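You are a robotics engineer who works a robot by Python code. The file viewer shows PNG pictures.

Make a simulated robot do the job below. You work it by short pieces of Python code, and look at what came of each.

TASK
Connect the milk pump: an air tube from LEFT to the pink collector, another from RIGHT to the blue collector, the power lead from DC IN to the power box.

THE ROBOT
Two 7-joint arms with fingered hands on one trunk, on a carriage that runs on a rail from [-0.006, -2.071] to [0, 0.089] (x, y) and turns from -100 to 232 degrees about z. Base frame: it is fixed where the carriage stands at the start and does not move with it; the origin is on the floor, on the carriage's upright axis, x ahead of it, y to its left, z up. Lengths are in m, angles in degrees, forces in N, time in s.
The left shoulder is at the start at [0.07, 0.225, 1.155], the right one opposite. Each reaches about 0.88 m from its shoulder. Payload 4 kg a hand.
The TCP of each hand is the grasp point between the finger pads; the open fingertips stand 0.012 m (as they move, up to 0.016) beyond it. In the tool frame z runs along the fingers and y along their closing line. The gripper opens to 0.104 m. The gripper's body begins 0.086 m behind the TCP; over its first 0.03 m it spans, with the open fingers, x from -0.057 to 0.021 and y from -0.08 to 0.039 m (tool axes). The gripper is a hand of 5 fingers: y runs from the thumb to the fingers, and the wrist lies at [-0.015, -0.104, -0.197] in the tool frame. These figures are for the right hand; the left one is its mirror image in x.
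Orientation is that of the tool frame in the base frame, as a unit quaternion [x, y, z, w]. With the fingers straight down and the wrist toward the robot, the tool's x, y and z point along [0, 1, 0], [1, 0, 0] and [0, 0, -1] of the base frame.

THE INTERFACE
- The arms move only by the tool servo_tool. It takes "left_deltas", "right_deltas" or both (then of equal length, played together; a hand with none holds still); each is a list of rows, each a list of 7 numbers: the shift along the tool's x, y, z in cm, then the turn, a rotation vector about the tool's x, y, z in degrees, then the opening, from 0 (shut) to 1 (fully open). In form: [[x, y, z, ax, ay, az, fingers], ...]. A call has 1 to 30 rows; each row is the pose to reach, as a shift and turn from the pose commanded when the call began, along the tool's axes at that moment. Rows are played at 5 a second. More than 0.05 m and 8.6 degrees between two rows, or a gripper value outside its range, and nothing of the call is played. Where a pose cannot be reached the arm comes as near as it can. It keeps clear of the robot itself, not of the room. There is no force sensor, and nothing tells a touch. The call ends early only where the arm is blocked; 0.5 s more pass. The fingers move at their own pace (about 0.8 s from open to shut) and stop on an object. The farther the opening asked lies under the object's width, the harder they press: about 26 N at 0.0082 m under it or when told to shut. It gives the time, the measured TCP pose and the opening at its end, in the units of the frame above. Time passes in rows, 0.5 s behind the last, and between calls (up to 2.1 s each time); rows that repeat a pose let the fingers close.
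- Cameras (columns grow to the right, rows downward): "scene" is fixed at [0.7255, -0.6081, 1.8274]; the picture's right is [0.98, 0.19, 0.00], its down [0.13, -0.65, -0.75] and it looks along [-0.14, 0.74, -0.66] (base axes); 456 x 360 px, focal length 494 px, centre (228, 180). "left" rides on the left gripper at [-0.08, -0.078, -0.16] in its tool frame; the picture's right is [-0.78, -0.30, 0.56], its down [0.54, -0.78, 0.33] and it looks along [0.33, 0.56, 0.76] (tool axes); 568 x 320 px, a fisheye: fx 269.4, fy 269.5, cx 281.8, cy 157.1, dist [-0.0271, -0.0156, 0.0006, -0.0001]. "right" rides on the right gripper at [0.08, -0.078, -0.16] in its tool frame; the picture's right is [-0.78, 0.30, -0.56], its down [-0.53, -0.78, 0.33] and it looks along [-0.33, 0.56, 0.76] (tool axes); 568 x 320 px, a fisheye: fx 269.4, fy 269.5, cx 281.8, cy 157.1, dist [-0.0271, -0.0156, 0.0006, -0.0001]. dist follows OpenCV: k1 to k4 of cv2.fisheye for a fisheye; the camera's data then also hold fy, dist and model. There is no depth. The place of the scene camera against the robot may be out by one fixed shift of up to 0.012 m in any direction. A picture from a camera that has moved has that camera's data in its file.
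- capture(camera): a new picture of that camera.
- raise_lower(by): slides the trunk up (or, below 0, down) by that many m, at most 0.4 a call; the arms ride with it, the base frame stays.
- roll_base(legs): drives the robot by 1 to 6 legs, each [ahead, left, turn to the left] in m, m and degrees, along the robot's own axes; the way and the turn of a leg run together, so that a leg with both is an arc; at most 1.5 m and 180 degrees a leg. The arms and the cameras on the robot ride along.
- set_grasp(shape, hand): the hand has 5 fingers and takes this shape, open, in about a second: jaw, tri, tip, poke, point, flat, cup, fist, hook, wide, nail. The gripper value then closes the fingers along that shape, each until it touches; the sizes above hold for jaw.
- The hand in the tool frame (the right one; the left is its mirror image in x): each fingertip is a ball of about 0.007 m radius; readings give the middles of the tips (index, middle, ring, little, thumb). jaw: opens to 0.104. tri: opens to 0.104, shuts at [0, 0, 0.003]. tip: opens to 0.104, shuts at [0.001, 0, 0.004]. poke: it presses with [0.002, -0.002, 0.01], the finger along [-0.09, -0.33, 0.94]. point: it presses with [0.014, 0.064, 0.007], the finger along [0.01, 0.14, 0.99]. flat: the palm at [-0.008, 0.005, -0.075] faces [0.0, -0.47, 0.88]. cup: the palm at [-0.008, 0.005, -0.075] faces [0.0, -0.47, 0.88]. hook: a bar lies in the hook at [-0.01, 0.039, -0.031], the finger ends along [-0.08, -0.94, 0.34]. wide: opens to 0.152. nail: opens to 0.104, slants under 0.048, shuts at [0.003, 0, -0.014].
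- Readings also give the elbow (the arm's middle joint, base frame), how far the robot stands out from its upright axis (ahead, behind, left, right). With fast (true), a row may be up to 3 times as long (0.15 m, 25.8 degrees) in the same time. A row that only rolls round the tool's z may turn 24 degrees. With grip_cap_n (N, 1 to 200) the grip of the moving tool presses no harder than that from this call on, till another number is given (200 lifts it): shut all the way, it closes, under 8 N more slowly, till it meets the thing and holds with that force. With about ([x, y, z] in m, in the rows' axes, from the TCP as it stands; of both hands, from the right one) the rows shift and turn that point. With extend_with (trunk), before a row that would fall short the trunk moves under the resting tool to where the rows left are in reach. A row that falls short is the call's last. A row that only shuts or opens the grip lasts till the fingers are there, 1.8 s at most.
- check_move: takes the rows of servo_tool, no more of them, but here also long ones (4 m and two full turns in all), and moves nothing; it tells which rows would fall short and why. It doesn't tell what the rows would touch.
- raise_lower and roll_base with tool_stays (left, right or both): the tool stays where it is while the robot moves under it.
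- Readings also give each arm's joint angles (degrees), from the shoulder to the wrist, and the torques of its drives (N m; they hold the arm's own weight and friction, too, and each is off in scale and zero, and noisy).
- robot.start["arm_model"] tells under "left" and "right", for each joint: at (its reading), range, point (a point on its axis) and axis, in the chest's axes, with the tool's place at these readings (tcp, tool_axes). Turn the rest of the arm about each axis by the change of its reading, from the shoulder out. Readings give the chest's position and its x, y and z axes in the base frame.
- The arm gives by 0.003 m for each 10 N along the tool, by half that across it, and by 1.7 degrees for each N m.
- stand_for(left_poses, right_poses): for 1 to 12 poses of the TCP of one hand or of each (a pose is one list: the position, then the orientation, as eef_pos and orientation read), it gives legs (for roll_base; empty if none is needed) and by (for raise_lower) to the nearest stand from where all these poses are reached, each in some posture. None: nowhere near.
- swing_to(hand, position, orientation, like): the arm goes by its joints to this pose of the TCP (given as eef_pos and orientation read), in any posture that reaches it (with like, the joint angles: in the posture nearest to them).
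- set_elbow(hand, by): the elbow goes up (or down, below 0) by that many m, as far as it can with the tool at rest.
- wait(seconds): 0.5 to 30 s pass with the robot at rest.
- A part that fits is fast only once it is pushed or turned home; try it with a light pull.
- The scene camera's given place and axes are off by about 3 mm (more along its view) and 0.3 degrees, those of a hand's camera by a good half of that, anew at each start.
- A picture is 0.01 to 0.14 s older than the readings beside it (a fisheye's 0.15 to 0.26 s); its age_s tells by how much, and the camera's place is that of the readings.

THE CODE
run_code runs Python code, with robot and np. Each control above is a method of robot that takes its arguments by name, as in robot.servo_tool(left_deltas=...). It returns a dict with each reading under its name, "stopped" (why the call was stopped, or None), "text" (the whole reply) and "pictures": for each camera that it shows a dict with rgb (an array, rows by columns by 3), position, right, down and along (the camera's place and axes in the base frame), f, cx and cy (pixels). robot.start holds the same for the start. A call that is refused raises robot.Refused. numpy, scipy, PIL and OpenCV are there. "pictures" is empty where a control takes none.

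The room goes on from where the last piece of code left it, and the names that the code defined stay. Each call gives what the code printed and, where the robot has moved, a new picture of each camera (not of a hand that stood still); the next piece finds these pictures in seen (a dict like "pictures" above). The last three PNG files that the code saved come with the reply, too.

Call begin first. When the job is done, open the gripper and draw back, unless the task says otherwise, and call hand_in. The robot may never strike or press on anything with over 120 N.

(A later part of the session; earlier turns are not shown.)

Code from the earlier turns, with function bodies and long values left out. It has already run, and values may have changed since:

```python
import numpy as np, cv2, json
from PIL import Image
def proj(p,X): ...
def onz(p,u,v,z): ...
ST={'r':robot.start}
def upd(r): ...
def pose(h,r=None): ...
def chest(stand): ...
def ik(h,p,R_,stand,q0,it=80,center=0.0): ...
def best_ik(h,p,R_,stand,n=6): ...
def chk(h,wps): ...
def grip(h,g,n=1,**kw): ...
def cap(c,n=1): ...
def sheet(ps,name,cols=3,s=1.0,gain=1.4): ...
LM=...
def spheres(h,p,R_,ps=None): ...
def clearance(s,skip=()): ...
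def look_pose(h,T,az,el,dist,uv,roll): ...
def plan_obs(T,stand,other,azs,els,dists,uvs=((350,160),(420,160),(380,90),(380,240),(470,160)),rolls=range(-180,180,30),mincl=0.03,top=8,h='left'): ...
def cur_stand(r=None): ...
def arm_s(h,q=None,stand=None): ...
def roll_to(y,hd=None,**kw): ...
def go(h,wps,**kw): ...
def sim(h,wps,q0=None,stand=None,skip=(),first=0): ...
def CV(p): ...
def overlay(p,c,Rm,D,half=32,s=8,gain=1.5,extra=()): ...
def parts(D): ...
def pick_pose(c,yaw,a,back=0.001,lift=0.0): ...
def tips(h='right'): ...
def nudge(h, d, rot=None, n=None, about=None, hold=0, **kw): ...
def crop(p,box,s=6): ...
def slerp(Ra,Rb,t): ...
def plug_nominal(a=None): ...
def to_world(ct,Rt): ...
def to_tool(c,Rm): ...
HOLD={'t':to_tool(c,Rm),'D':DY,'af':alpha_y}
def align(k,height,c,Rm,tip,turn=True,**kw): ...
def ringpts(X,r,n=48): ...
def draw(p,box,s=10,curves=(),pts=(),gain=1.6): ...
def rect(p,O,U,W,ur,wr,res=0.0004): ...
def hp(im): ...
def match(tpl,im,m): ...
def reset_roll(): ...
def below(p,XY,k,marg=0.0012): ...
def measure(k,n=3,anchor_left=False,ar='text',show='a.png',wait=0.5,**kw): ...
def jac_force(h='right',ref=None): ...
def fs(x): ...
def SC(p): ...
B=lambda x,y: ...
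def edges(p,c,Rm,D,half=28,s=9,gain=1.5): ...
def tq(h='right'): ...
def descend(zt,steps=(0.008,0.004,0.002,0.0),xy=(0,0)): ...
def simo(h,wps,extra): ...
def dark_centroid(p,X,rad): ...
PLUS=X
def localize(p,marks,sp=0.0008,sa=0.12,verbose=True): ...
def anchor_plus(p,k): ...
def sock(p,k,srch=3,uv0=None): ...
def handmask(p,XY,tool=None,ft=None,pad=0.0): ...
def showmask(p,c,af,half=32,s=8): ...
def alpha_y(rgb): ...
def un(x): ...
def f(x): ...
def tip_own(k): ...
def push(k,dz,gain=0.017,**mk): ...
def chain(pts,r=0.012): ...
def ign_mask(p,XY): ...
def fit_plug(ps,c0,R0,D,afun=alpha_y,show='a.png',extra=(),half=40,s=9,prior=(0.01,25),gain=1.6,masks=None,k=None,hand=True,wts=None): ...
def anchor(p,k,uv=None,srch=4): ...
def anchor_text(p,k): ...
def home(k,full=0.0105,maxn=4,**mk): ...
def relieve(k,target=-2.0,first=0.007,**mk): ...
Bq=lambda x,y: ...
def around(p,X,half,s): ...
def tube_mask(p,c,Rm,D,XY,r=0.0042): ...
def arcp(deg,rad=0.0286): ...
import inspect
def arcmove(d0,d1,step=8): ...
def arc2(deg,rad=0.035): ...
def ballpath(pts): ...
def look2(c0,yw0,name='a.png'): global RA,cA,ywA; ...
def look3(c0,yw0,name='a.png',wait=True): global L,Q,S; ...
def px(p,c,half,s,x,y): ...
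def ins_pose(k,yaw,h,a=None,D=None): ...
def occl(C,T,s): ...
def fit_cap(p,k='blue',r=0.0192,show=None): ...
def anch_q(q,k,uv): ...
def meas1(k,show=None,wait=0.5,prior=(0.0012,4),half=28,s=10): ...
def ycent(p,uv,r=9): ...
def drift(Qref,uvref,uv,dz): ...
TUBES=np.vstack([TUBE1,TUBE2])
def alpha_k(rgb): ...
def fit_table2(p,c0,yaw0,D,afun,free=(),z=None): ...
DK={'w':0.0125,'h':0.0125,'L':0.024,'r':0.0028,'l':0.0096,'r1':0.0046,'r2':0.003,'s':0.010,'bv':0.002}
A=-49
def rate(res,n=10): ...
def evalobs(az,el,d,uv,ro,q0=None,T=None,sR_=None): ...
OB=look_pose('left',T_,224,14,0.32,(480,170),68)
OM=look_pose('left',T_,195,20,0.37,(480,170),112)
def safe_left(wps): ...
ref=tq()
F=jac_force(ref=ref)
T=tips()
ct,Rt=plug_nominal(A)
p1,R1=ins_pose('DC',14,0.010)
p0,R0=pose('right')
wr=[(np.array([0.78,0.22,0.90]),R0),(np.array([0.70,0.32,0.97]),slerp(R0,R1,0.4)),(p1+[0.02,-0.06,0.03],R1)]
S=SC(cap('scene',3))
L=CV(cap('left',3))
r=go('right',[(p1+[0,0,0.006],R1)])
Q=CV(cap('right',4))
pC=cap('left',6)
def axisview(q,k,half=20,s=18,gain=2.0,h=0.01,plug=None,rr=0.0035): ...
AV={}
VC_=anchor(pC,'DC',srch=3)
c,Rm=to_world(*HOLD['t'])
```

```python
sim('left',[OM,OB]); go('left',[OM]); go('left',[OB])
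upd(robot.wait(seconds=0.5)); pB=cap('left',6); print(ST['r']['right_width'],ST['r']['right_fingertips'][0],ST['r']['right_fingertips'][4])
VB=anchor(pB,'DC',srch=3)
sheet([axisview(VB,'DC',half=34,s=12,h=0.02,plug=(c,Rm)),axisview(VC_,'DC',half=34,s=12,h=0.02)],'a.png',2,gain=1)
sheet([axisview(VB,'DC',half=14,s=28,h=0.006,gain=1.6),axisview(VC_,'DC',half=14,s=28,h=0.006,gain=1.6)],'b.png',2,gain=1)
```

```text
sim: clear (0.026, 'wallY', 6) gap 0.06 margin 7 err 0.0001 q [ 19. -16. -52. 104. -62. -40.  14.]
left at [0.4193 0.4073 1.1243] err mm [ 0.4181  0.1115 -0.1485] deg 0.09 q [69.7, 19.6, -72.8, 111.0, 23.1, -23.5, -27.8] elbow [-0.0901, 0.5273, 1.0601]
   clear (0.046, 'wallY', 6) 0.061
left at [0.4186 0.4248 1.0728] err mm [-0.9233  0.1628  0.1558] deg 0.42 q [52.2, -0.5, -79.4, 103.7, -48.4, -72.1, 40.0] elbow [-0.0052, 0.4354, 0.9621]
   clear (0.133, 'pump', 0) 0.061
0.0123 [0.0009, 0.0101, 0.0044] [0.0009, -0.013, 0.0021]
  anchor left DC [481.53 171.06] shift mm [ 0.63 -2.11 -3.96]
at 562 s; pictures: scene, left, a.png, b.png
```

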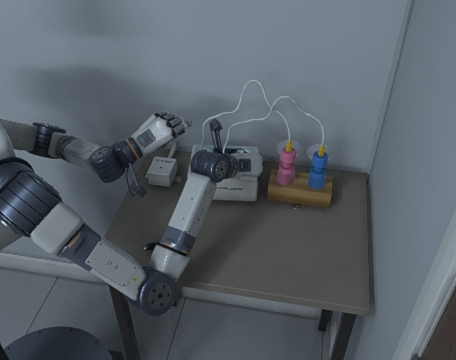

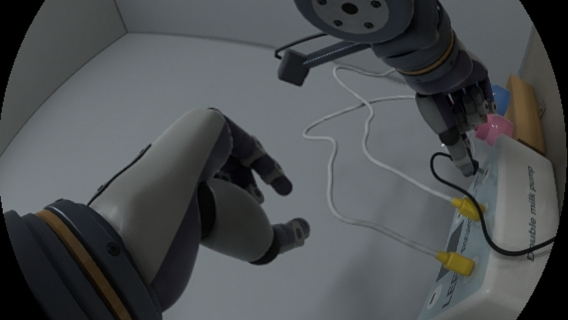

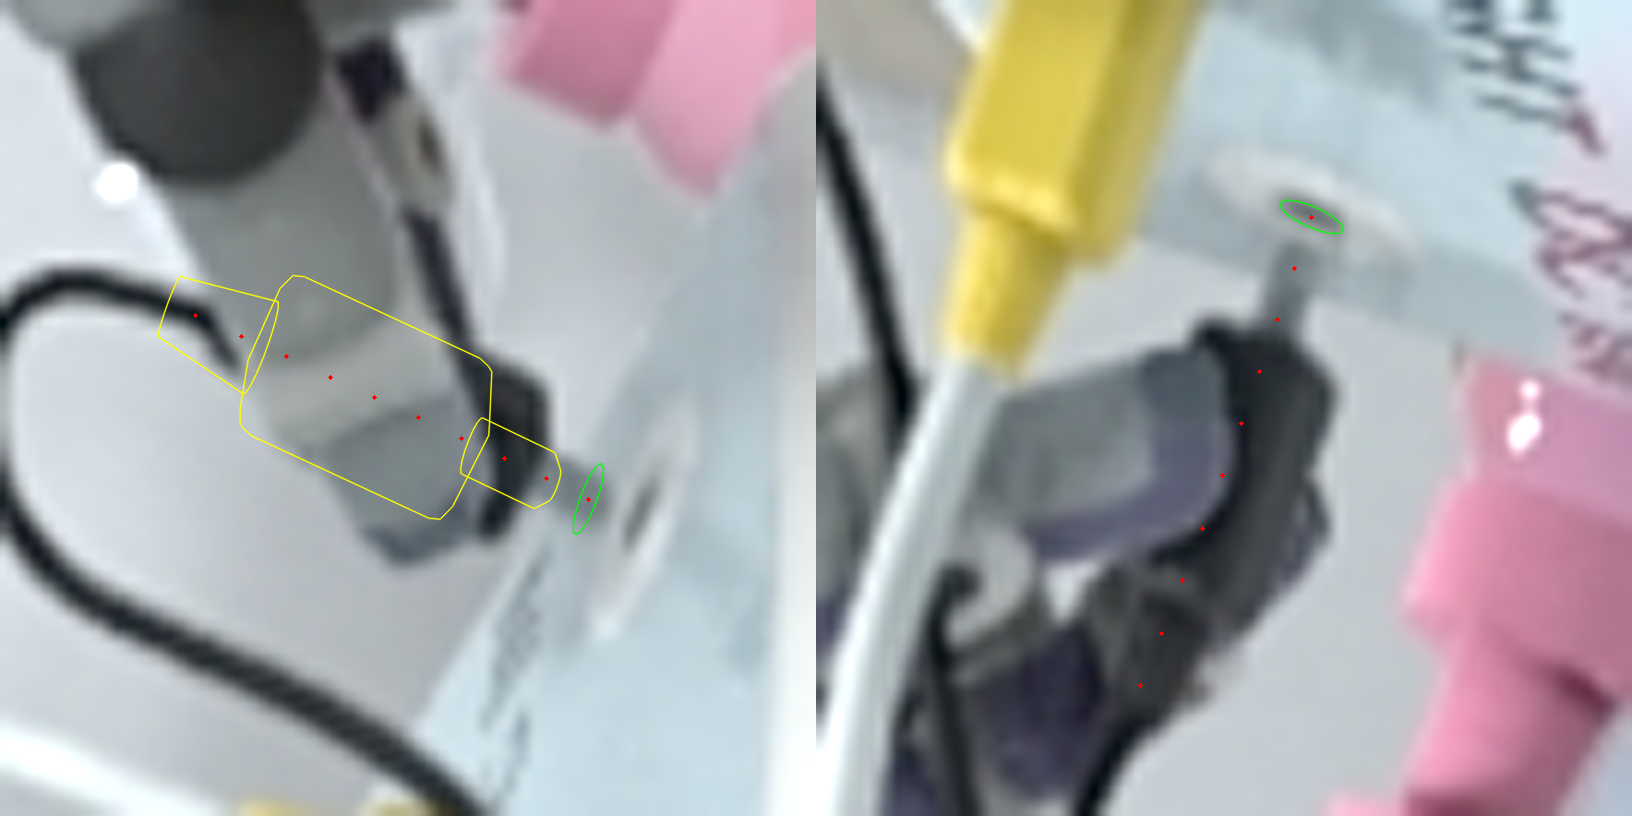

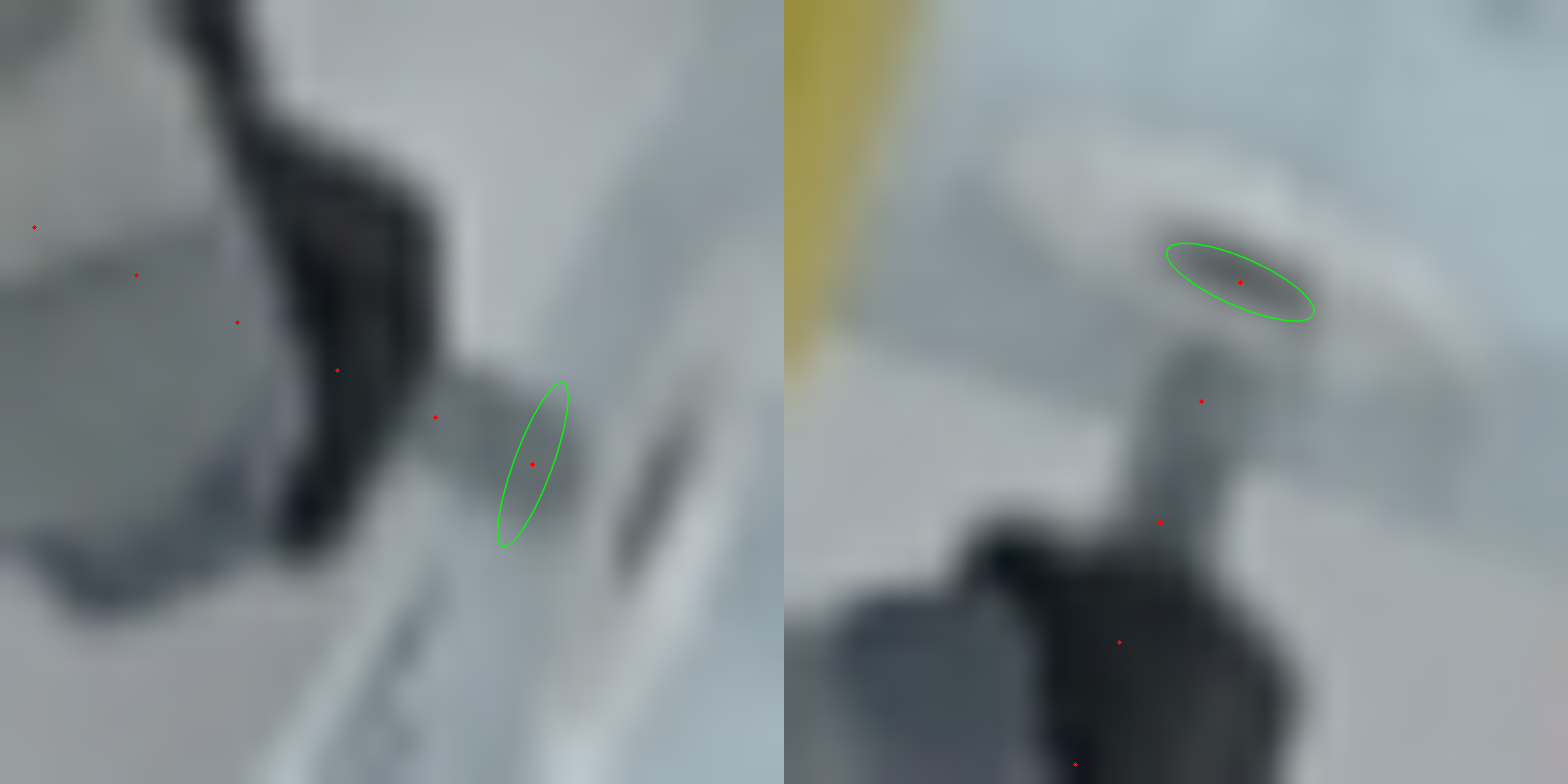

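```python
VB=anch_q(CV(pB),'DC',(486.0,172.06))
Q0=CV(cap('right',4)); uv0=dark_centroid(Q0,PLUS,0.0095); print(uv0,proj(Q0,PLUS))
def drift2(Qref,uvref,X,pr,dz):
    q=dict(Qref,rgb=pr['rgb']); uv=dark_centroid(dict(q,position=Qref['position']+[0,0,dz]),X,0.0095)
    A_=onz(Qref,*uvref,X[2]); B_=onz(dict(Qref,position=Qref['position']+[0,0,dz]),*uv,X[2]); return ((A_-B_)*1000).round(1)[:2]
TQ0=tq()
nudge('right',[0.001,-0.0004,-0.0015],n=3); upd(robot.wait(seconds=0.5))
pl=cap('left',6); pr=cap('right',3); print(drift2(Q0,uv0,PLUS,pr,-0.0015),jac_force(ref=TQ0))
sheet([axisview(VB,'DC',half=14,s=28,h=0.006,gain=1.6),axisview(dict(VB,rgb=pl['rgb']),'DC',half=14,s=28,h=0.006,gain=1.6)],'b.png',2,gain=1)
```

```text
shift [ 0.8 -0.2  1.6]
[204.6402 198.6327] [204.3795 198.7322]
[1.  0.7] [ 0.9  0.6 -0.9]
at 564 s; pictures: scene, b.png
```

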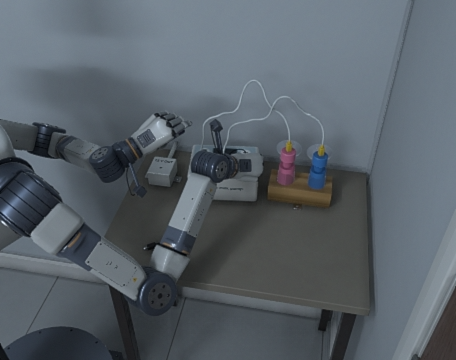

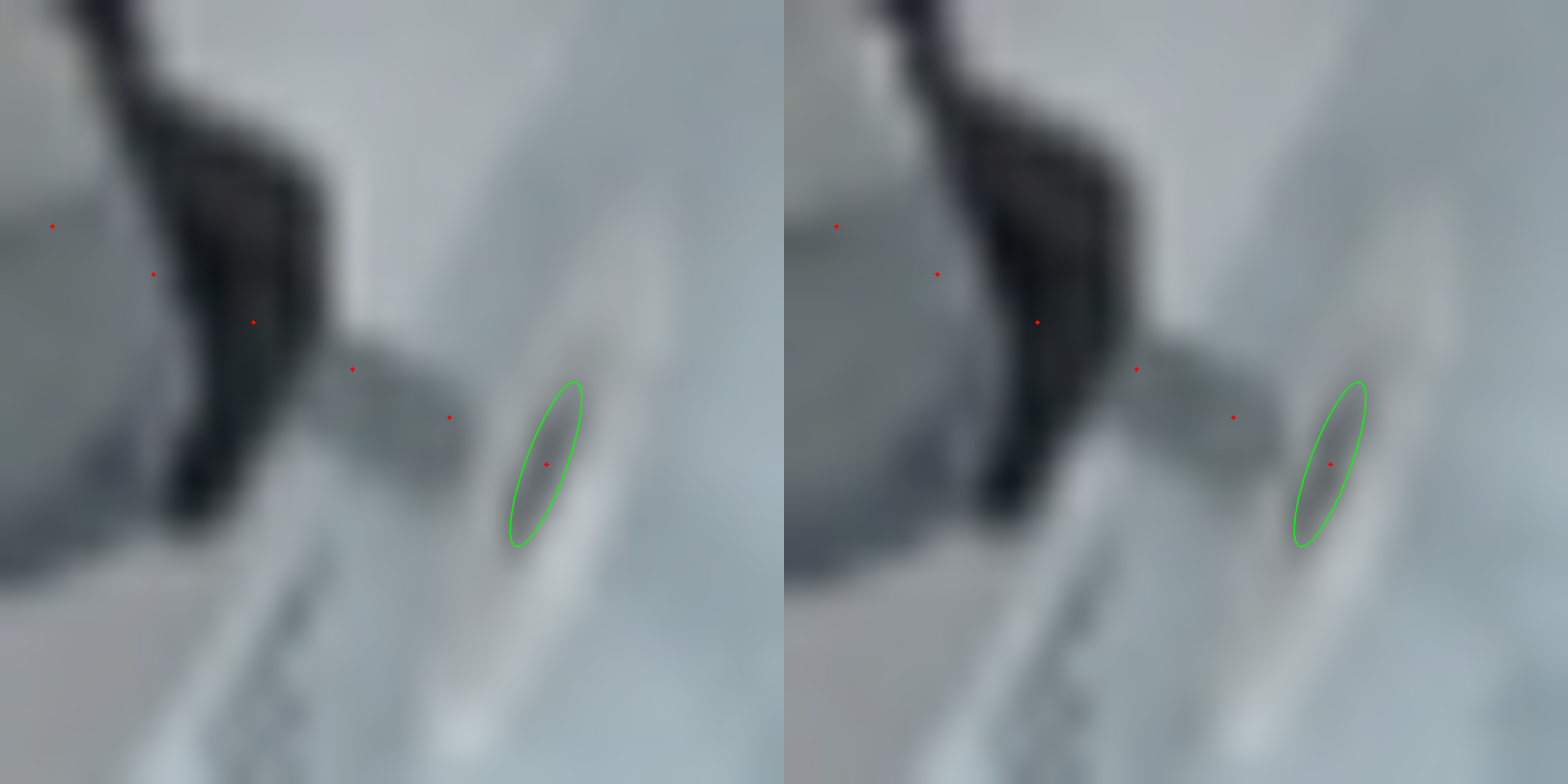

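```python
ims=[]; tot=-0.0008
for i,d_ in enumerate(([0.0001,-0.0005,-0.002],[0,0,-0.002],[0,0,-0.002])):
    nudge('right',d_,n=3); tot+=d_[2]; F=jac_force(ref=TQ0); upd(robot.wait(seconds=0.5))
    pl=cap('left',5); pr=cap('right',2); ims.append(axisview(dict(VB,rgb=pl['rgb']),'DC',half=14,s=19,h=0.006,gain=1.6)); print('F',F,jac_force(ref=TQ0),ST['r']['right_width'],pose('right')[0],drift2(Q0,uv0,PLUS,pr,tot))
    if F[2]>3: break
sheet(ims,'a.png',3,gain=1)
```

```text
F [ 0.4 -0.6 -0.8] [ 0.7  0.1 -1.2] 0.0123 [0.5781 0.4682 0.9443] [2.  1.1]
F [ 1.3  2.5 -1.5] [ 0.5  0.7 -0.4] 0.0123 [0.5794 0.4684 0.9421] [2.2 0. ]
F [1.3 2.1 0.3] [0.2 0.7 1. ] 0.0139 [0.5799 0.4672 0.9405] [1.9 0. ]
at 568 s; pictures: scene, right, a.png
```

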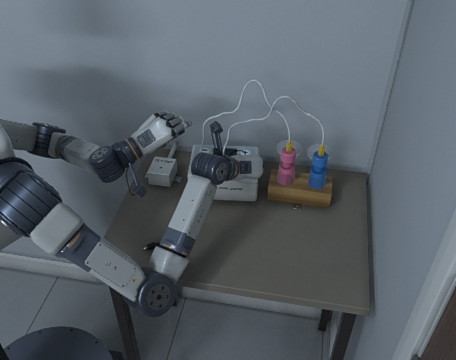

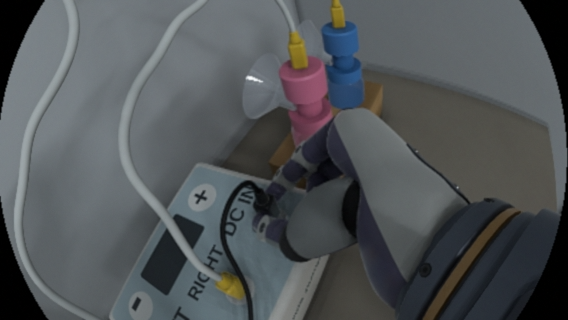

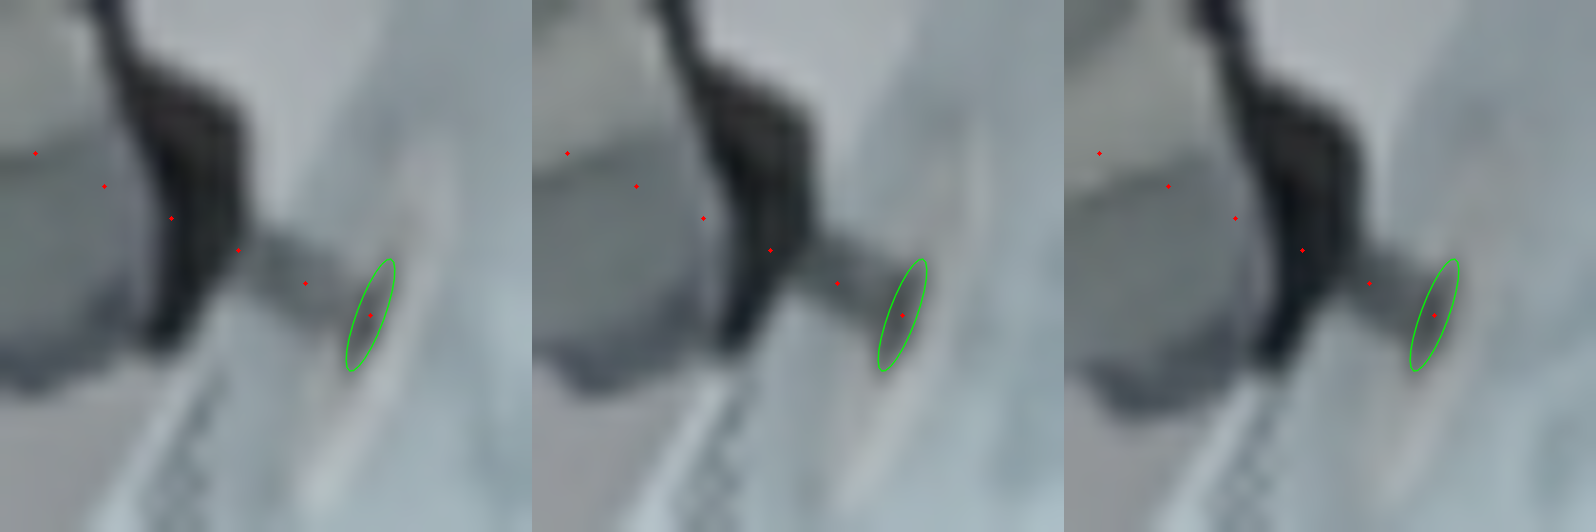

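```python
ims=[]
for i,d_ in enumerate(([-0.0005,0,-0.003],[0,0,-0.003],[0,0,-0.003])):
    nudge('right',d_,n=3); tot+=d_[2]; F=jac_force(ref=TQ0); upd(robot.wait(seconds=0.5))
    pl=cap('left',5); ims.append(axisview(dict(VB,rgb=pl['rgb']),'DC',half=26,s=10,h=0.016,gain=1.8)); print('F',F,jac_force(ref=TQ0),ST['r']['right_width'],pose('right')[0])
    if F[2]>5: break
sheet(ims,'a.png',3,gain=1)
```

```text
F [-2.  -3.   4.3] [ 0.1 -0.2  3. ] 0.0123 [0.5782 0.4668 0.9375]
F [ 0.2 -0.4  4.5] [ 0.4 -0.3  5.5] 0.0123 [0.5782 0.4671 0.9383]
F [-0.4 -2.4  8.1] [ 1.4 -0.2  7.7] 0.0125 [0.5801 0.4678 0.9355]
at 572 s; pictures: scene, right, a.png
```

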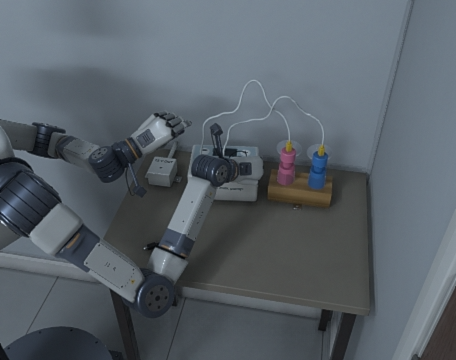

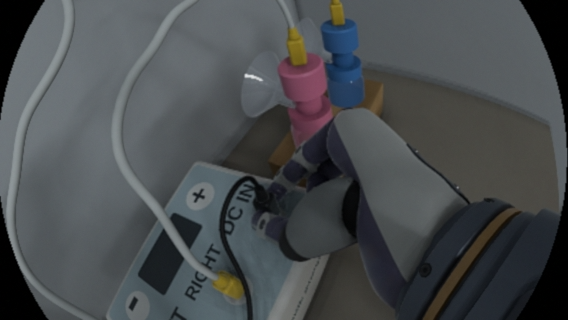

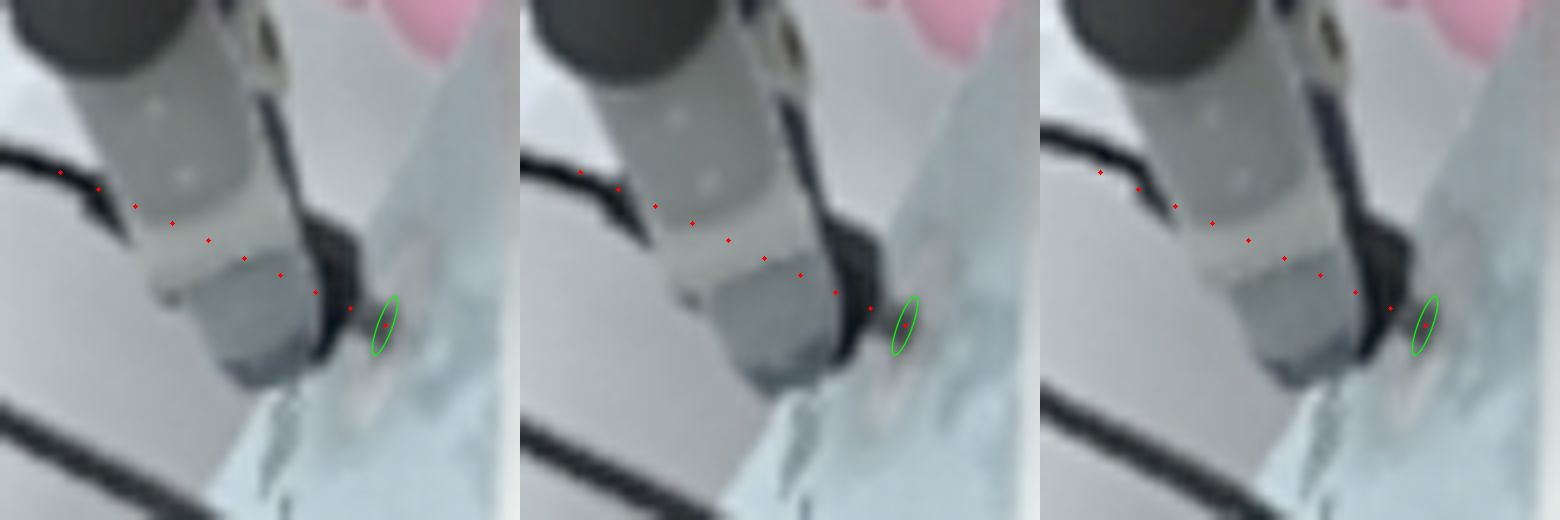

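```python
ims=[]
for i,d_ in enumerate(([-0.0006,0.0013,-0.0025],[0,0,-0.003])):
    nudge('right',d_,n=3); tot+=d_[2]; F=jac_force(ref=TQ0); upd(robot.wait(seconds=0.5))
    pl=cap('left',5); ims.append(axisview(dict(VB,rgb=pl['rgb']),'DC',half=26,s=10,h=0.016,gain=1.8)); print('F',F,jac_force(ref=TQ0),ST['r']['right_width'],pose('right')[0])
    if F[2]>13: break
ims.append(np.clip(around(CV(cap('right',3)),LM['DC']+[0,0,.02],52,5)*2.2,0,255).astype(np.uint8))
sheet(ims,'a.png',3,gain=1)
```

```text
F [ 0.1 -2.2 10.8] [ 1.1 -0.9 11.1] 0.0124 [0.5788 0.4678 0.9356]
F [-0.4 -0.1  8.9] [-0.3 -0.2 10.3] 0.013 [0.5778 0.4675 0.932 ]
at 575 s; pictures: scene, right, a.png
```

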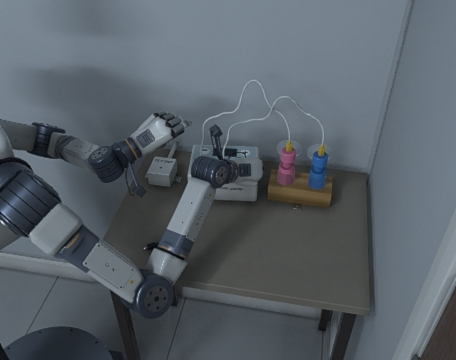

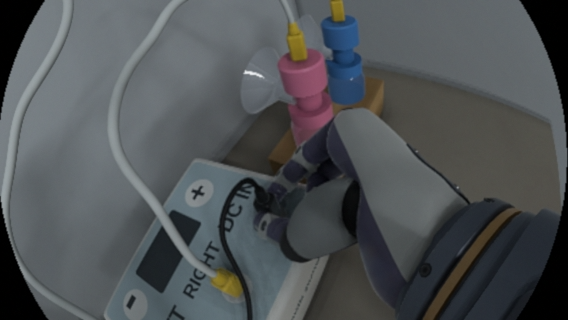

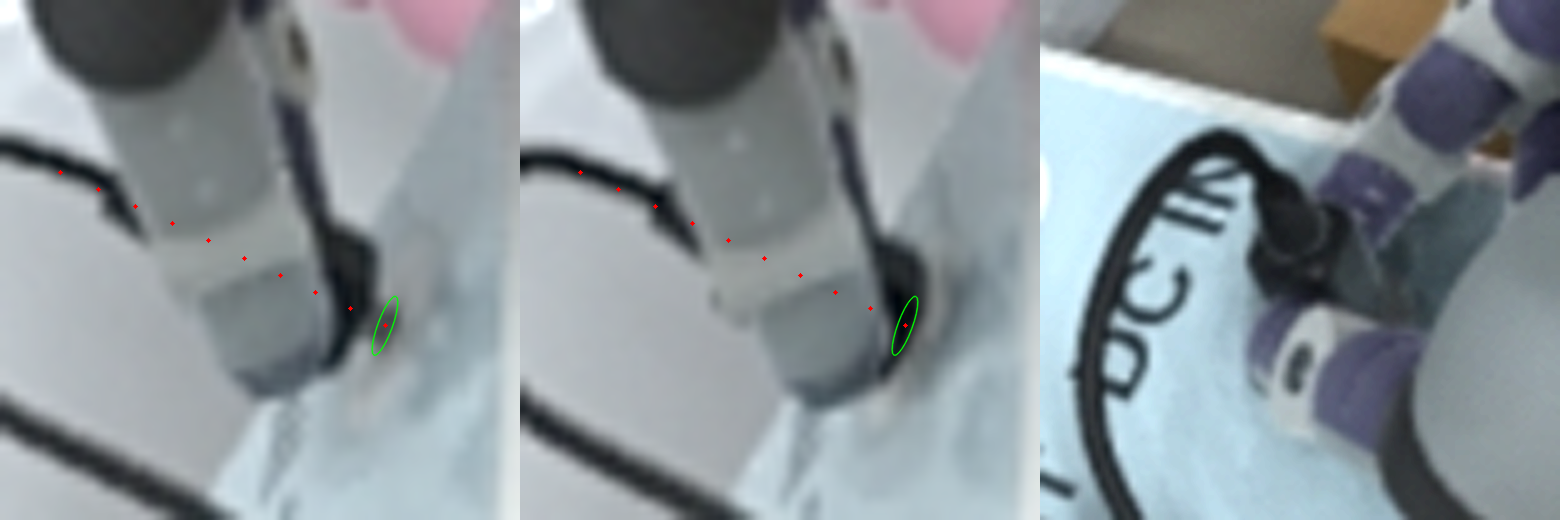

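```python
ims=[]
def shot(k,V_,**kw):
    upd(robot.wait(seconds=0.5)); pl=cap('left',5); print('F',jac_force(ref=TQ0),ST['r']['right_width'],pose('right')[0]); return axisview(dict(V_,rgb=pl['rgb']),k,**{**dict(half=26,s=10,h=0.016,gain=1.8),**kw})
nudge('right',[0,0,-0.0025],n=3); ims.append(shot('DC',VB))
nudge('right',[0,0,0.010],n=4); ims.append(shot('DC',VB))
for i in range(4):
    F=jac_force(ref=TQ0)
    if F[2]<-2.5: break
    nudge('right',[0,0,0.002],n=2); print(jac_force(ref=TQ0))
ims.append(shot('DC',VB))
sheet(ims,'a.png',3,gain=1)
```

```text
F [ 0.5  0.8 12.9] 0.0127 [0.5772 0.4673 0.9313]
F [-1.2 -1.8 -0.2] 0.0123 [0.5768 0.468  0.9332]
[-1.7 -1.  -1.6]
[-1.9 -3.3 -5.5]
F [-2.1 -2.9 -6.2] 0.0123 [0.5769 0.4678 0.9333]
at 580 s; pictures: scene, a.png
```

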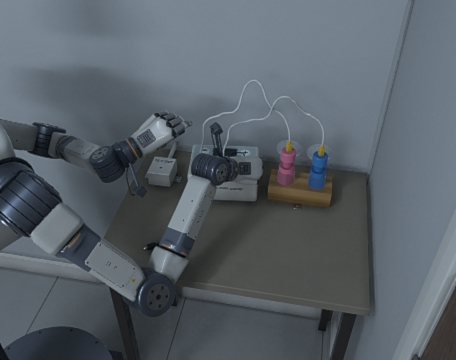

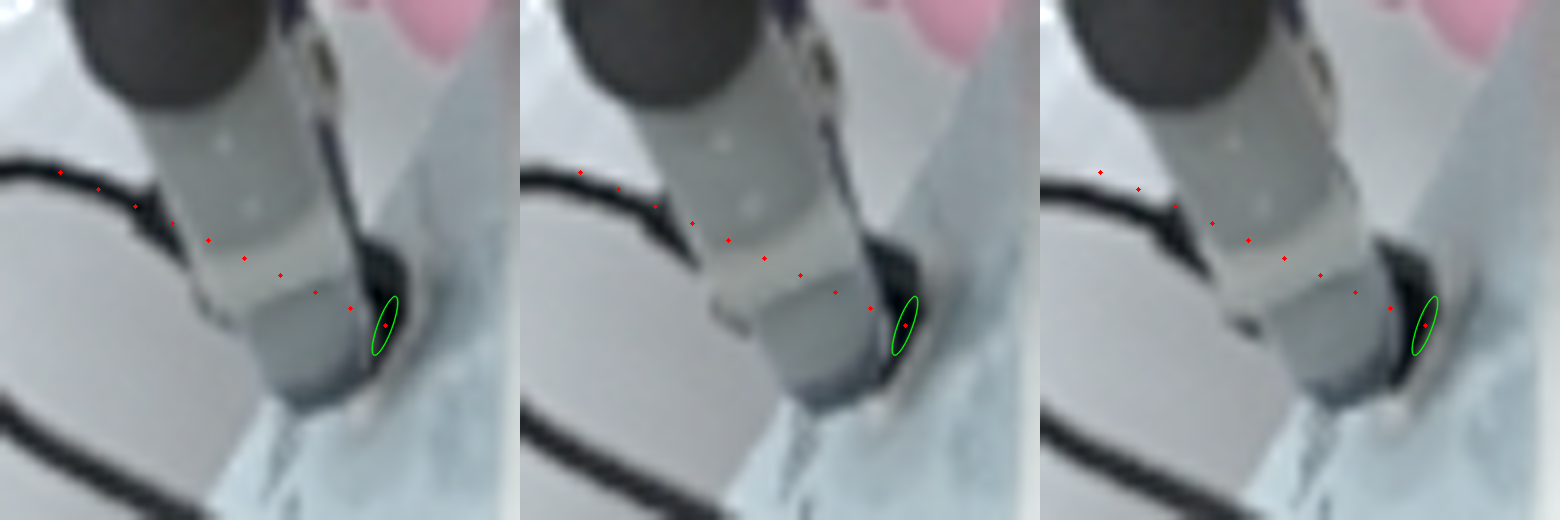

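```python
nudge('right',[0,-0.0005,-0.008],n=4); print(jac_force(ref=TQ0)); nudge('right',[0,0,0.002],n=2); print(jac_force(ref=TQ0))
grip('right',0.16,1); grip('right',0.26,2); ims=[shot('DC',VB)]
nudge('right',-pose('right')[1][:,2]*0.045,n=6); ims.append(shot('DC',VB))
p0,R0=pose('right'); go('right',[(p0+[0.05,-0.06,0.03],R0)]); ims.append(shot('DC',VB))
sheet(ims,'a.png',3,gain=1)
```

```text
[-2.2 -4.6  4.7]
[-0.5 -1.9  2.6]
F [ 1.   0.8 -1.2] 0.0255 [0.5785 0.4683 0.9304]
F [-0.2 -1.   0.3] 0.0255 [0.585  0.4354 0.9603]
right at [0.6343 0.3749 0.9913] err mm [-0.7 -0.5  1. ] deg 0.0 q [16.5, 37.9, 10.2, 111.5, 36.0, -71.6, 69.1] elbow [0.46, -0.0345, 0.9196]
   clear (0.081, 'pump', 0) 0.15
F [ 0.5  2.7 -1.4] 0.0255 [0.6346 0.3747 0.9914]
at 588 s; pictures: scene, right, a.png
```

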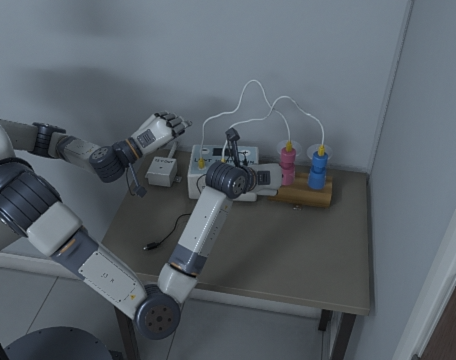

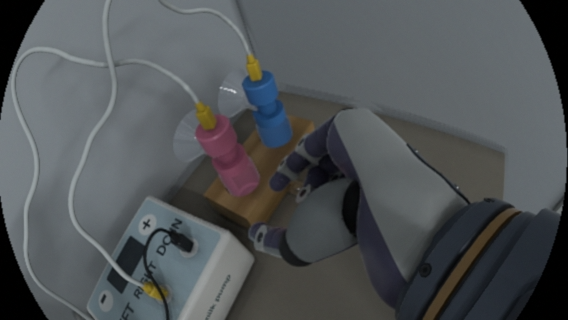

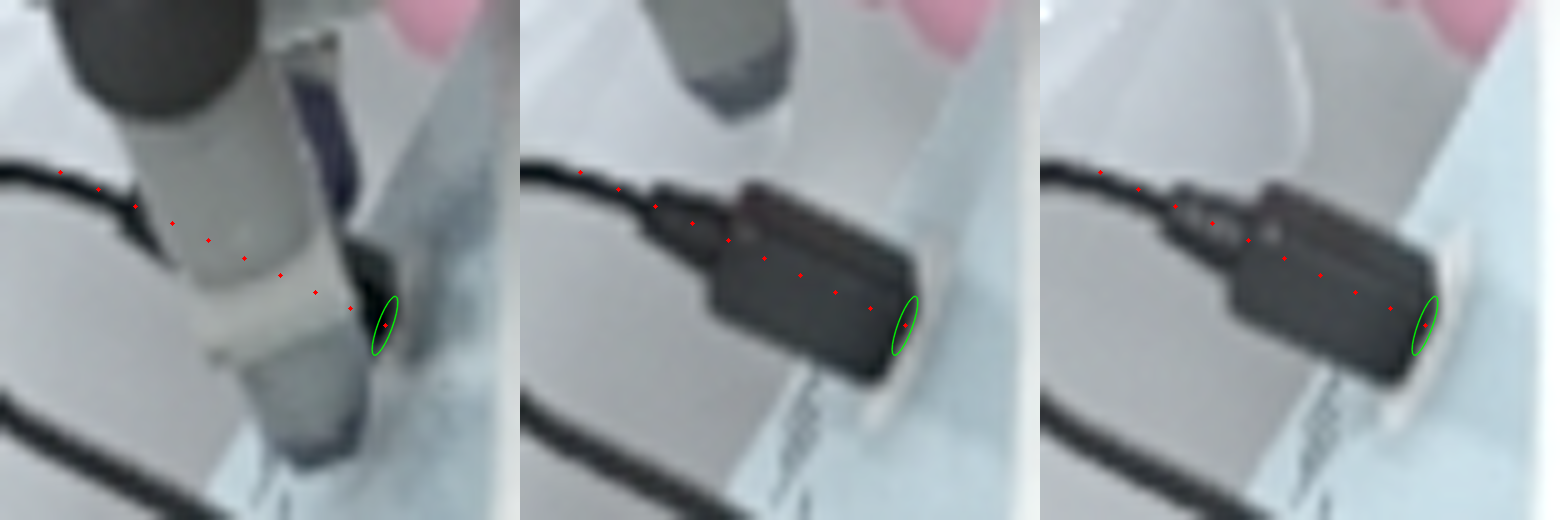

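```python
S=SC(cap('scene',5))
Image.fromarray(np.clip(crop(S,(120,130,260,270),7)*1.7,0,255).astype(np.uint8)).save('s.png')
a_=onz(S,143.5,249.5,0.8275); b_=onz(S,160,241,0.8275); print(a_,b_,np.degrees(np.arctan2(*(a_-b_)[[1,0]])))
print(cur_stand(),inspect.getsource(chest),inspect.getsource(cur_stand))
```

```text
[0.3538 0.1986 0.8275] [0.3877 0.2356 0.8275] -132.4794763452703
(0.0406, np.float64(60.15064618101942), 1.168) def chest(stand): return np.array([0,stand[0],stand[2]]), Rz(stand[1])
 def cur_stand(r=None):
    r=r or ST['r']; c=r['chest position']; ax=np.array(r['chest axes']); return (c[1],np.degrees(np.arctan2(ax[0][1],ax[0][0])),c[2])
at 588 s; pictures: s.png
```

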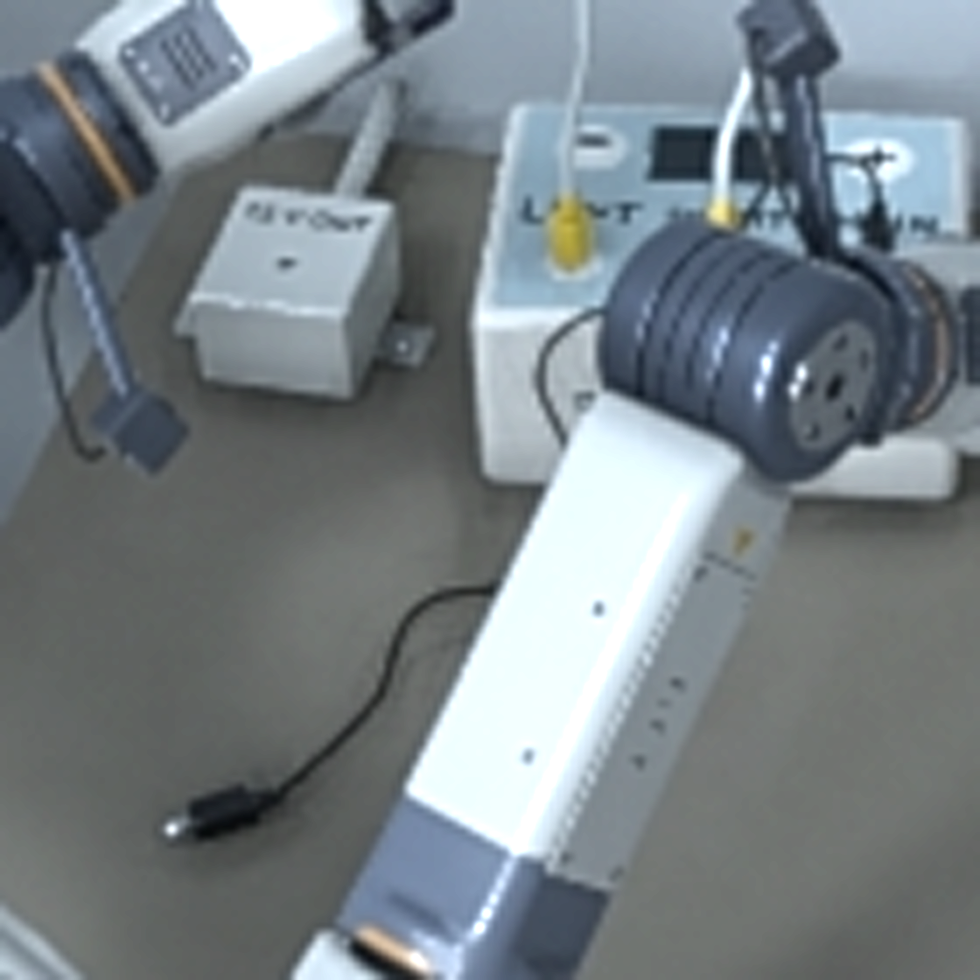

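```python
a_=onz(S,144.6,247.9,0.8275); b_=onz(S,159.9,243.4,0.8275); ywK=np.degrees(np.arctan2(*(a_-b_)[[1,0]]))%360; cK=(a_+b_)/2; print(cK,ywK)
A=54; HOLD['t']=plug_nominal(A)
p,R_=pick_pose(cK,ywK,A,back=0.001)
for st in [(0.04,60,1.17),(-0.04,49,1.214),(-0.10,49,1.214),(-0.10,60,1.214),(-0.04,35,1.214),(-0.16,60,1.214),(-0.10,35,1.214)]:
    b=best_ik('right',p,R_,st,5); s0='pick '+('none' if b is None else f"{b[0].round(0)} m{round(b[1])} {clearance(spheres('right',p,R_,b[2])[1:])}")
    print(st,s0)
    for yaw in (140,160,180):
        p1,R1=ins_pose('box',yaw,-0.0096); b=best_ik('right',p1,R1,st,4)
        print('     ',yaw,'none' if b is None else f"{b[0].round(0)} m{round(b[1])} {clearance(spheres('right',p1,R1,b[2])[1:])} {b[2][3].round(2)}")
```

```text
[0.3724 0.2159 0.8275] 213.17455258600253
(0.04, 60, 1.17) pick [ 12.  63. -27. 108. 110. -74. -31.] m36 (0.002, 'table', 0)
      140 [ 30.  33. -52. 122.  13. -56. -31.] m22 (0.02, 'pbox', 0) [0.46 0.04 0.92]
      160 [  83.   47. -111.  117.    8.  -20.    7.] m27 (0.02, 'pbox', 0) [0.56 0.08 1.13]
      180 [  33.   39.  -43.  107.   85.  -49. -103.] m37 (0.02, 'pbox', 0) [0.49 0.03 0.95]
(-0.04, 49, 1.214) pick [ 42.  37. -55.  83. 103. -78. -34.] m37 (0.002, 'table', 0)
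      140 [ 56.  17. -82.  92.  14. -39. -15.] m40 (0.02, 'pbox', 0) [0.46 0.02 1.03]
      160 [ 63.  21. -88.  87.  58. -20. -58.] m44 (0.02, 'pbox', 0) [0.48 0.02 1.07]
      180 [ 66.  20. -87.  75. -58.  31.  51.] m43 (0.02, 'pbox', 0) [0.48 0.03 1.08]
(-0.1, 49, 1.214) pick [ 50.  29. -61.  71. 106. -77. -36.] m38 (0.002, 'table', 0)
      140 [ 60.   8. -83.  77.  19. -33. -18.] m31 (0.02, 'pbox', 0) [0.43 0.01 1.05]
      160 [  83.    8. -116.   71.  -12.   -0.   38.] m31 (0.02, 'pbox', 0) [0.46 0.04 1.16]
      180 [  74.    8. -100.   56.  -29.   32.   33.] m31 (0.02, 'pbox', 0) [0.45 0.03 1.12]
(-0.1, 60, 1.214) pick [ 37.  43. -48.  82. 104. -75. -33.] m40 (0.002, 'table', 0)
      140 [ 68.  23. -94.  88.  10. -36.   6.] m46 (0.02, 'pbox', 0) [0.48 0.05 1.09]
      160 [  75.   27. -103.   84.   36.  -10.  -21.] m44 (0.02, 'pbox', 0) [0.5  0.04 1.13]
      180 [ 48.  20. -51.  71. -88.  48.  60.] m43 (0.02, 'pbox', 0) [0.44 0.01 1.  ]
(-0.04, 35, 1.214) pick [ 66.  21. -91.  67. -55.  69. 135.] m37 (0.002, 'table', 0)
      140 [ 44.  -4. -67.  78.  25. -39. -51.] m19 (0.02, 'pbox', 0) [ 0.36 -0.01  0.98]
      160 [ 56.   1. -76.  71.  74. -30. -90.] m24 (0.02, 'pbox', 0) [ 0.41 -0.01  1.03]
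      180 [  73.   -2. -100.   55.  -33.   36.   33.] m21 (0.02, 'pbox', 0) [0.43 0.03 1.11]
(-0.16, 60, 1.214) pick [ 45.  34. -52.  69. 104. -77. -35.] m38 (0.002, 'table', 0)
      140 [ 63.  14. -84.  72.  18. -31. -11.] m37 (0.02, 'pbox', 0) [0.43 0.02 1.07]
      160 [  62.   17.  -78.   67. -105.   21.  102.] m40 (0.02, 'pbox', 0) [0.45 0.   1.06]
      180 [ 69.  15. -87.  51. -43.  35.  39.] m38 (0.02, 'pbox', 0) [0.44 0.02 1.1 ]
(-0.1, 35, 1.214) pick none
      140 [ 56. -12. -79.  60.  32. -28. -43.] m11 (0.02, 'pbox', 0) [ 0.36 -0.01  1.04]
      160 [  59.  -11.  -76.   51.   89.  -29. -106.] m12 (0.02, 'pbox', 0) [ 0.37 -0.01  1.05]
      180 [ 68. -20. -86.  22. -43.  51.  27.] m3 (0.02, 'pbox', 0) [0.35 0.03 1.1 ]
at 588 s; pictures: none, as the robot has not moved
```

```python
upd(robot.raise_lower(by=0.046)); roll_to(-0.04,49)
print(pose('left')[0],pose('right')[0],clearance(arm_s('left')),clearance(arm_s('right')))
A=57; HOLD['t']=plug_nominal(A)
p1,R1=ins_pose('box',160,0.003); q_,e,ps=ik('right',p1,R1,cur_stand(),np.array([55,21,-75,87,50,-25,-55.]),it=50,center=0.1)
sR=spheres('right',p1,R1,ps); T_=LM['box']+[0,0,0.008]; print(q_.round(0),sR[:6,:3].round(3))
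p,R_=pick_pose(cK,ywK,A,back=0.001); b=best_ik('right',p,R_,cur_stand(),5); sP=spheres('right',p,R_,b[2])
oth=np.vstack([sR,sP,TUBES])
res=plan_obs(T_,cur_stand(),oth,(178,190,202),(14,26),(0.24,0.30),uvs=((470,170),(430,100),(430,230),(350,160)),rolls=range(-180,180,30),mincl=0.035,top=0); o1=rate(res,16)
```

```text
stand (-0.0388, np.float64(48.98170201172575), 1.2131)
[0.4839 0.2577 1.1188] [0.6869 0.167  1.0377] (0.175, 'table', 7) (0.195, 'wallX', 1)
[ 56.  21. -78.  89.  55. -24. -64.] [[0.313 0.474 0.904]
 [0.297 0.453 0.942]
 [0.305 0.409 0.966]
 [0.342 0.349 0.991]
 [0.361 0.301 1.017]
 [0.328 0.286 0.92 ]]
70 178 14 0.3 (470, 170) -90 (0.076, 'table', 0) 0.155 [ -6.  56. -29. 109.  45. -21. 112.] [0.141 0.464 0.795] 0.026 0.161
70 202 14 0.3 (430, 230) -30 (0.076, 'table', 0) 0.115 [  1.  53. -47. 108. 106.  51.  -1.] [0.154 0.518 0.867] 0.018 0.157
69 202 14 0.3 (430, 230) 30 (0.074, 'wallY', 1) 0.079 [-11.  35.  -5. 110.   0.  17.  38.] [0.18  0.52  0.965] 0.018 0.157
68 178 14 0.3 (430, 100) -90 (0.067, 'table', 0) 0.136 [  -5.   57.  -30.  105.  -79.   21. -123.] [0.149 0.424 0.816] 0.026 0.161
68 178 14 0.3 (430, 100) -60 (0.066, 'wallY', 2) 0.15 [ 33.  67. -79.  97.  41.  10. 103.] [0.146 0.484 0.796] 0.026 0.161
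68 178 26 0.3 (430, 100) -60 (0.066, 'wallY', 2) 0.137 [ 29.  73. -65. 108.  70. -13.  75.] [0.133 0.484 0.833] 0.019 0.157
66 202 14 0.3 (470, 170) -30 (0.086, 'wallY', 1) 0.148 [ 18.  63. -72. 113. 127.  59.  -9.] [0.128 0.509 0.83 ] 0.018 0.157
66 178 14 0.3 (430, 100) 120 (0.076, 'wallY', 4) 0.075 [ 55.  76. -81. 113.  25.  27. -46.] [0.205 0.499 1.029] 0.026 0.161
65 202 14 0.3 (430, 100) -30 (0.074, 'table', 0) 0.143 [-22.  25.  -3. 114.  19. -20.  59.] [0.142 0.472 0.807] 0.018 0.157
65 190 14 0.3 (430, 100) -30 (0.06, 'wallY', 1) 0.149 [-10.  48. -18. 104.  46.  -8.  50.] [0.143 0.509 0.807] 0.022 0.159
65 190 14 0.3 (470, 170) 90 (0.092, 'wallY', 4) 0.082 [ 49.  76. -79. 114.  49.  35. -40.] [0.198 0.494 1.033] 0.022 0.159
64 202 14 0.3 (430, 100) 0 (0.068, 'wallY', 1) 0.137 [-18.  15.   9. 114.  46. -24.  -4.] [0.133 0.519 0.847] 0.018 0.157
64 190 26 0.3 (350, 160) -30 (0.057, 'table', 0) 0.067 [ -6.  14.  11. 108.  71. -49.   5.] [0.192 0.486 0.881] 0.013 0.156
63 178 14 0.3 (470, 170) 120 (0.058, 'wallY', 4) 0.069 [ 22.  68. -39. 110. -16.  43.  -7.] [0.199 0.454 1.031] 0.026 0.161
63 178 14 0.3 (430, 100) -120 (0.067, 'table', 0) 0.115 [-16.  44. -10. 114. -92.  42. -89.] [0.159 0.383 0.862] 0.026 0.161
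63 190 14 0.3 (430, 230) 60 (0.056, 'wallY', 4) 0.065 [ 60.  70. -95. 103.  51.  46.  -8.] [0.205 0.511 0.998] 0.022 0.159
at 591 s; pictures: scene, right, left
```

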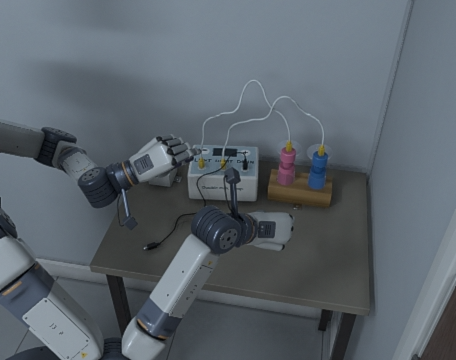

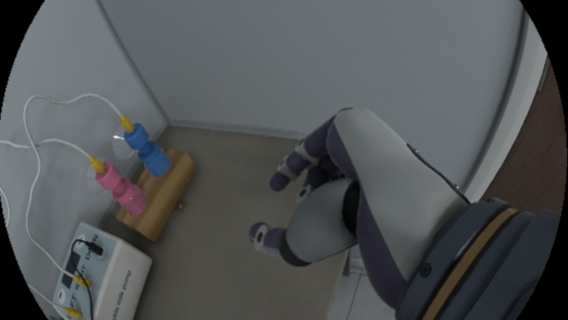

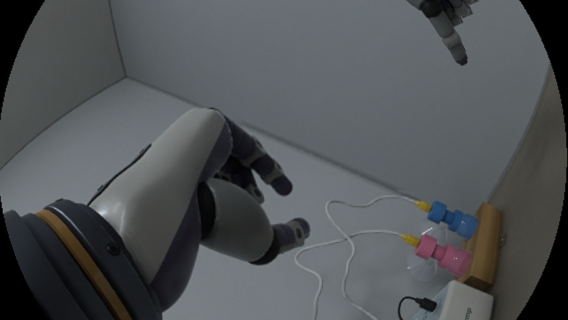

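```python
for az,ro in ((190,60),(190,85),(196,45),(196,70)):
    O=look_pose('left',T_,az,16,0.29,(470,170),ro); pl0,Rl0=pose('left')
    wl=[((pl0+O[0])/2+[-0.02,0,0.04],slerp(Rl0,O[1],0.5)),O]; print(az,ro,O[0]); sim('left',wl); evalobs(az,16,0.29,(470,170),ro,np.array([30,60,-55,113,30,25,-10.]))
p0,R0=pose('right')
wr=[(np.array([0.55,0.20,1.0]),slerp(R0,R_,0.5)),(p+[0.01,0,0.09],R_),(p+[0,0,0.022],R_)]
sim('right',wr+[(p,R_)],first=1); print(chk('right',wr)[:300])
```

```text
190 60 [0.1941 0.5521 1.0042]
sim: clear (0.052, 'wallY', 1) gap 0.171 margin 14 err 0.0001 q [  33.   71.  -62.  107. -120.  -33.  156.]
(190, 16, 0.29, (470, 170), 60) e 0.0 m 37 [ 16.  66. -40. 107.  45.  26. -14.] (0.052, 'wallY', 1) gapR 0.095 gapT 0.247 occ 0.021 0.159
190 85 [0.2098 0.5073 1.031 ]
sim: clear (0.085, 'wallY', 4) gap 0.171 margin 12 err 0.0001 q [  46.   73.  -74.  113. -130.  -31.  144.]
(190, 16, 0.29, (470, 170), 85) e 0.0 m 31 [ 23.  69. -46. 113.  31.  25. -20.] (0.085, 'wallY', 4) gapR 0.076 gapT 0.224 occ 0.021 0.159
196 45 [0.1754 0.5569 0.9798]
sim: clear (0.047, 'wallY', 1) gap 0.17 margin 13 err 0.0001 q [ 16.  68. -47. 111. -98. -33. 143.]
(196, 16, 0.29, (470, 170), 45) e 0.0 m 33 [ -1.  58. -23. 111.  65.  19. -28.] (0.047, 'wallY', 1) gapR 0.103 gapT 0.266 occ 0.019 0.158
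196 70 [0.1962 0.5233 1.0173]
sim: clear (0.089, 'wallY', 1) gap 0.172 margin 12 err 0.0001 q [  26.   71.  -55.  116. -109.  -29.  132.]
(196, 16, 0.29, (470, 170), 70) e 0.0 m 28 [  6.  63. -29. 116.  49.  18. -32.] (0.089, 'wallY', 1) gapR 0.084 gapT 0.238 occ 0.019 0.158
sim: clear (0.005, 'table', 0) gap -0.013 margin 26 err 0.0 q [ 38.  37. -49.  86.  97. -80. -33.]
every row is in reach
right fingertips at the last pose, as now bent (base frame): [[0.361, 0.234, 0.851], [0.405, 0.233, 0.888], [0.422, 0.24, 0.886], [0.433, 0.245, 0.885], [0.386, 0.199, 0.851]]
at 591 s; pictures: scene
```

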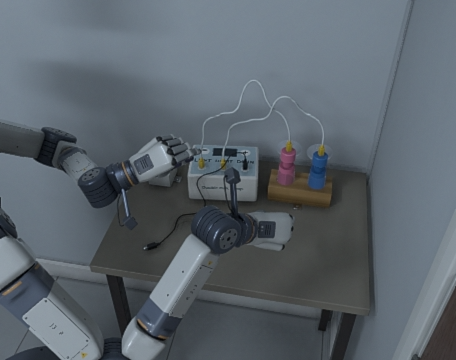

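```python
O=look_pose('left',T_,193,16,0.29,(470,170),78); pl0,Rl0=pose('left')
wl=[((pl0+O[0])/2+[-0.02,0,0.04],slerp(Rl0,O[1],0.5)),O]; sim('left',wl); simo('left',wl,TUBES); go('left',wl)
grip('right',0.30)
cl,gp=sim('right',wr+[(p,R_)],first=1); simo('right',wr,TUBES); assert gp>0.03
go('right',wr[:2]); upd(robot.wait(seconds=0.5)); Q=CV(cap('right',5)); L=CV(cap('left',5)); S=SC(cap('scene',4))
c,Rm,_,yw=fit_table2(Q,cK,ywK,DK,alpha_k); print(c,yw)
sheet([overlay(Q,c,Rm,DK,half=50,s=6,gain=2.4),overlay(S,c,Rm,DK,half=30,s=10,gain=2.0),axisview(L,'box',half=50,s=6,gain=1.5)],'a.png',3,gain=1)
```

```text
sim: clear (0.097, 'wallY', 4) gap 0.171 margin 12 err 0.0001 q [  35.   73.  -63.  114. -121.  -29.  139.]
  gap to tubes 0.151
left at [0.2057 0.5125 1.0255] err mm [ 1.6073 -2.6926 -0.0145] deg 0.05 q [40.8, 73.3, -69.9, 114.9, -117.3, -30.1, 136.2] elbow [-0.3113, 0.4314, 1.1259]
   clear (0.098, 'wallY', 4) 0.543
sim: clear (0.005, 'table', 0) gap 0.281 margin 26 err 0.0 q [ 38.  37. -49.  87.  98. -80. -32.]
  gap to tubes 0.153
right at [0.3859 0.2179 0.9213] err mm [ 0.9372  0.3107 -0.2869] deg 0.08 q [35.4, 29.6, -27.7, 92.8, 90.3, -98.8, -22.2] elbow [0.4589, -0.0958, 0.976]
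   clear (0.086, 'table', 0) 0.285
[0.3735 0.2198 0.8275] 211.32231243659717
at 601 s; pictures: scene, right, left, a.png
```

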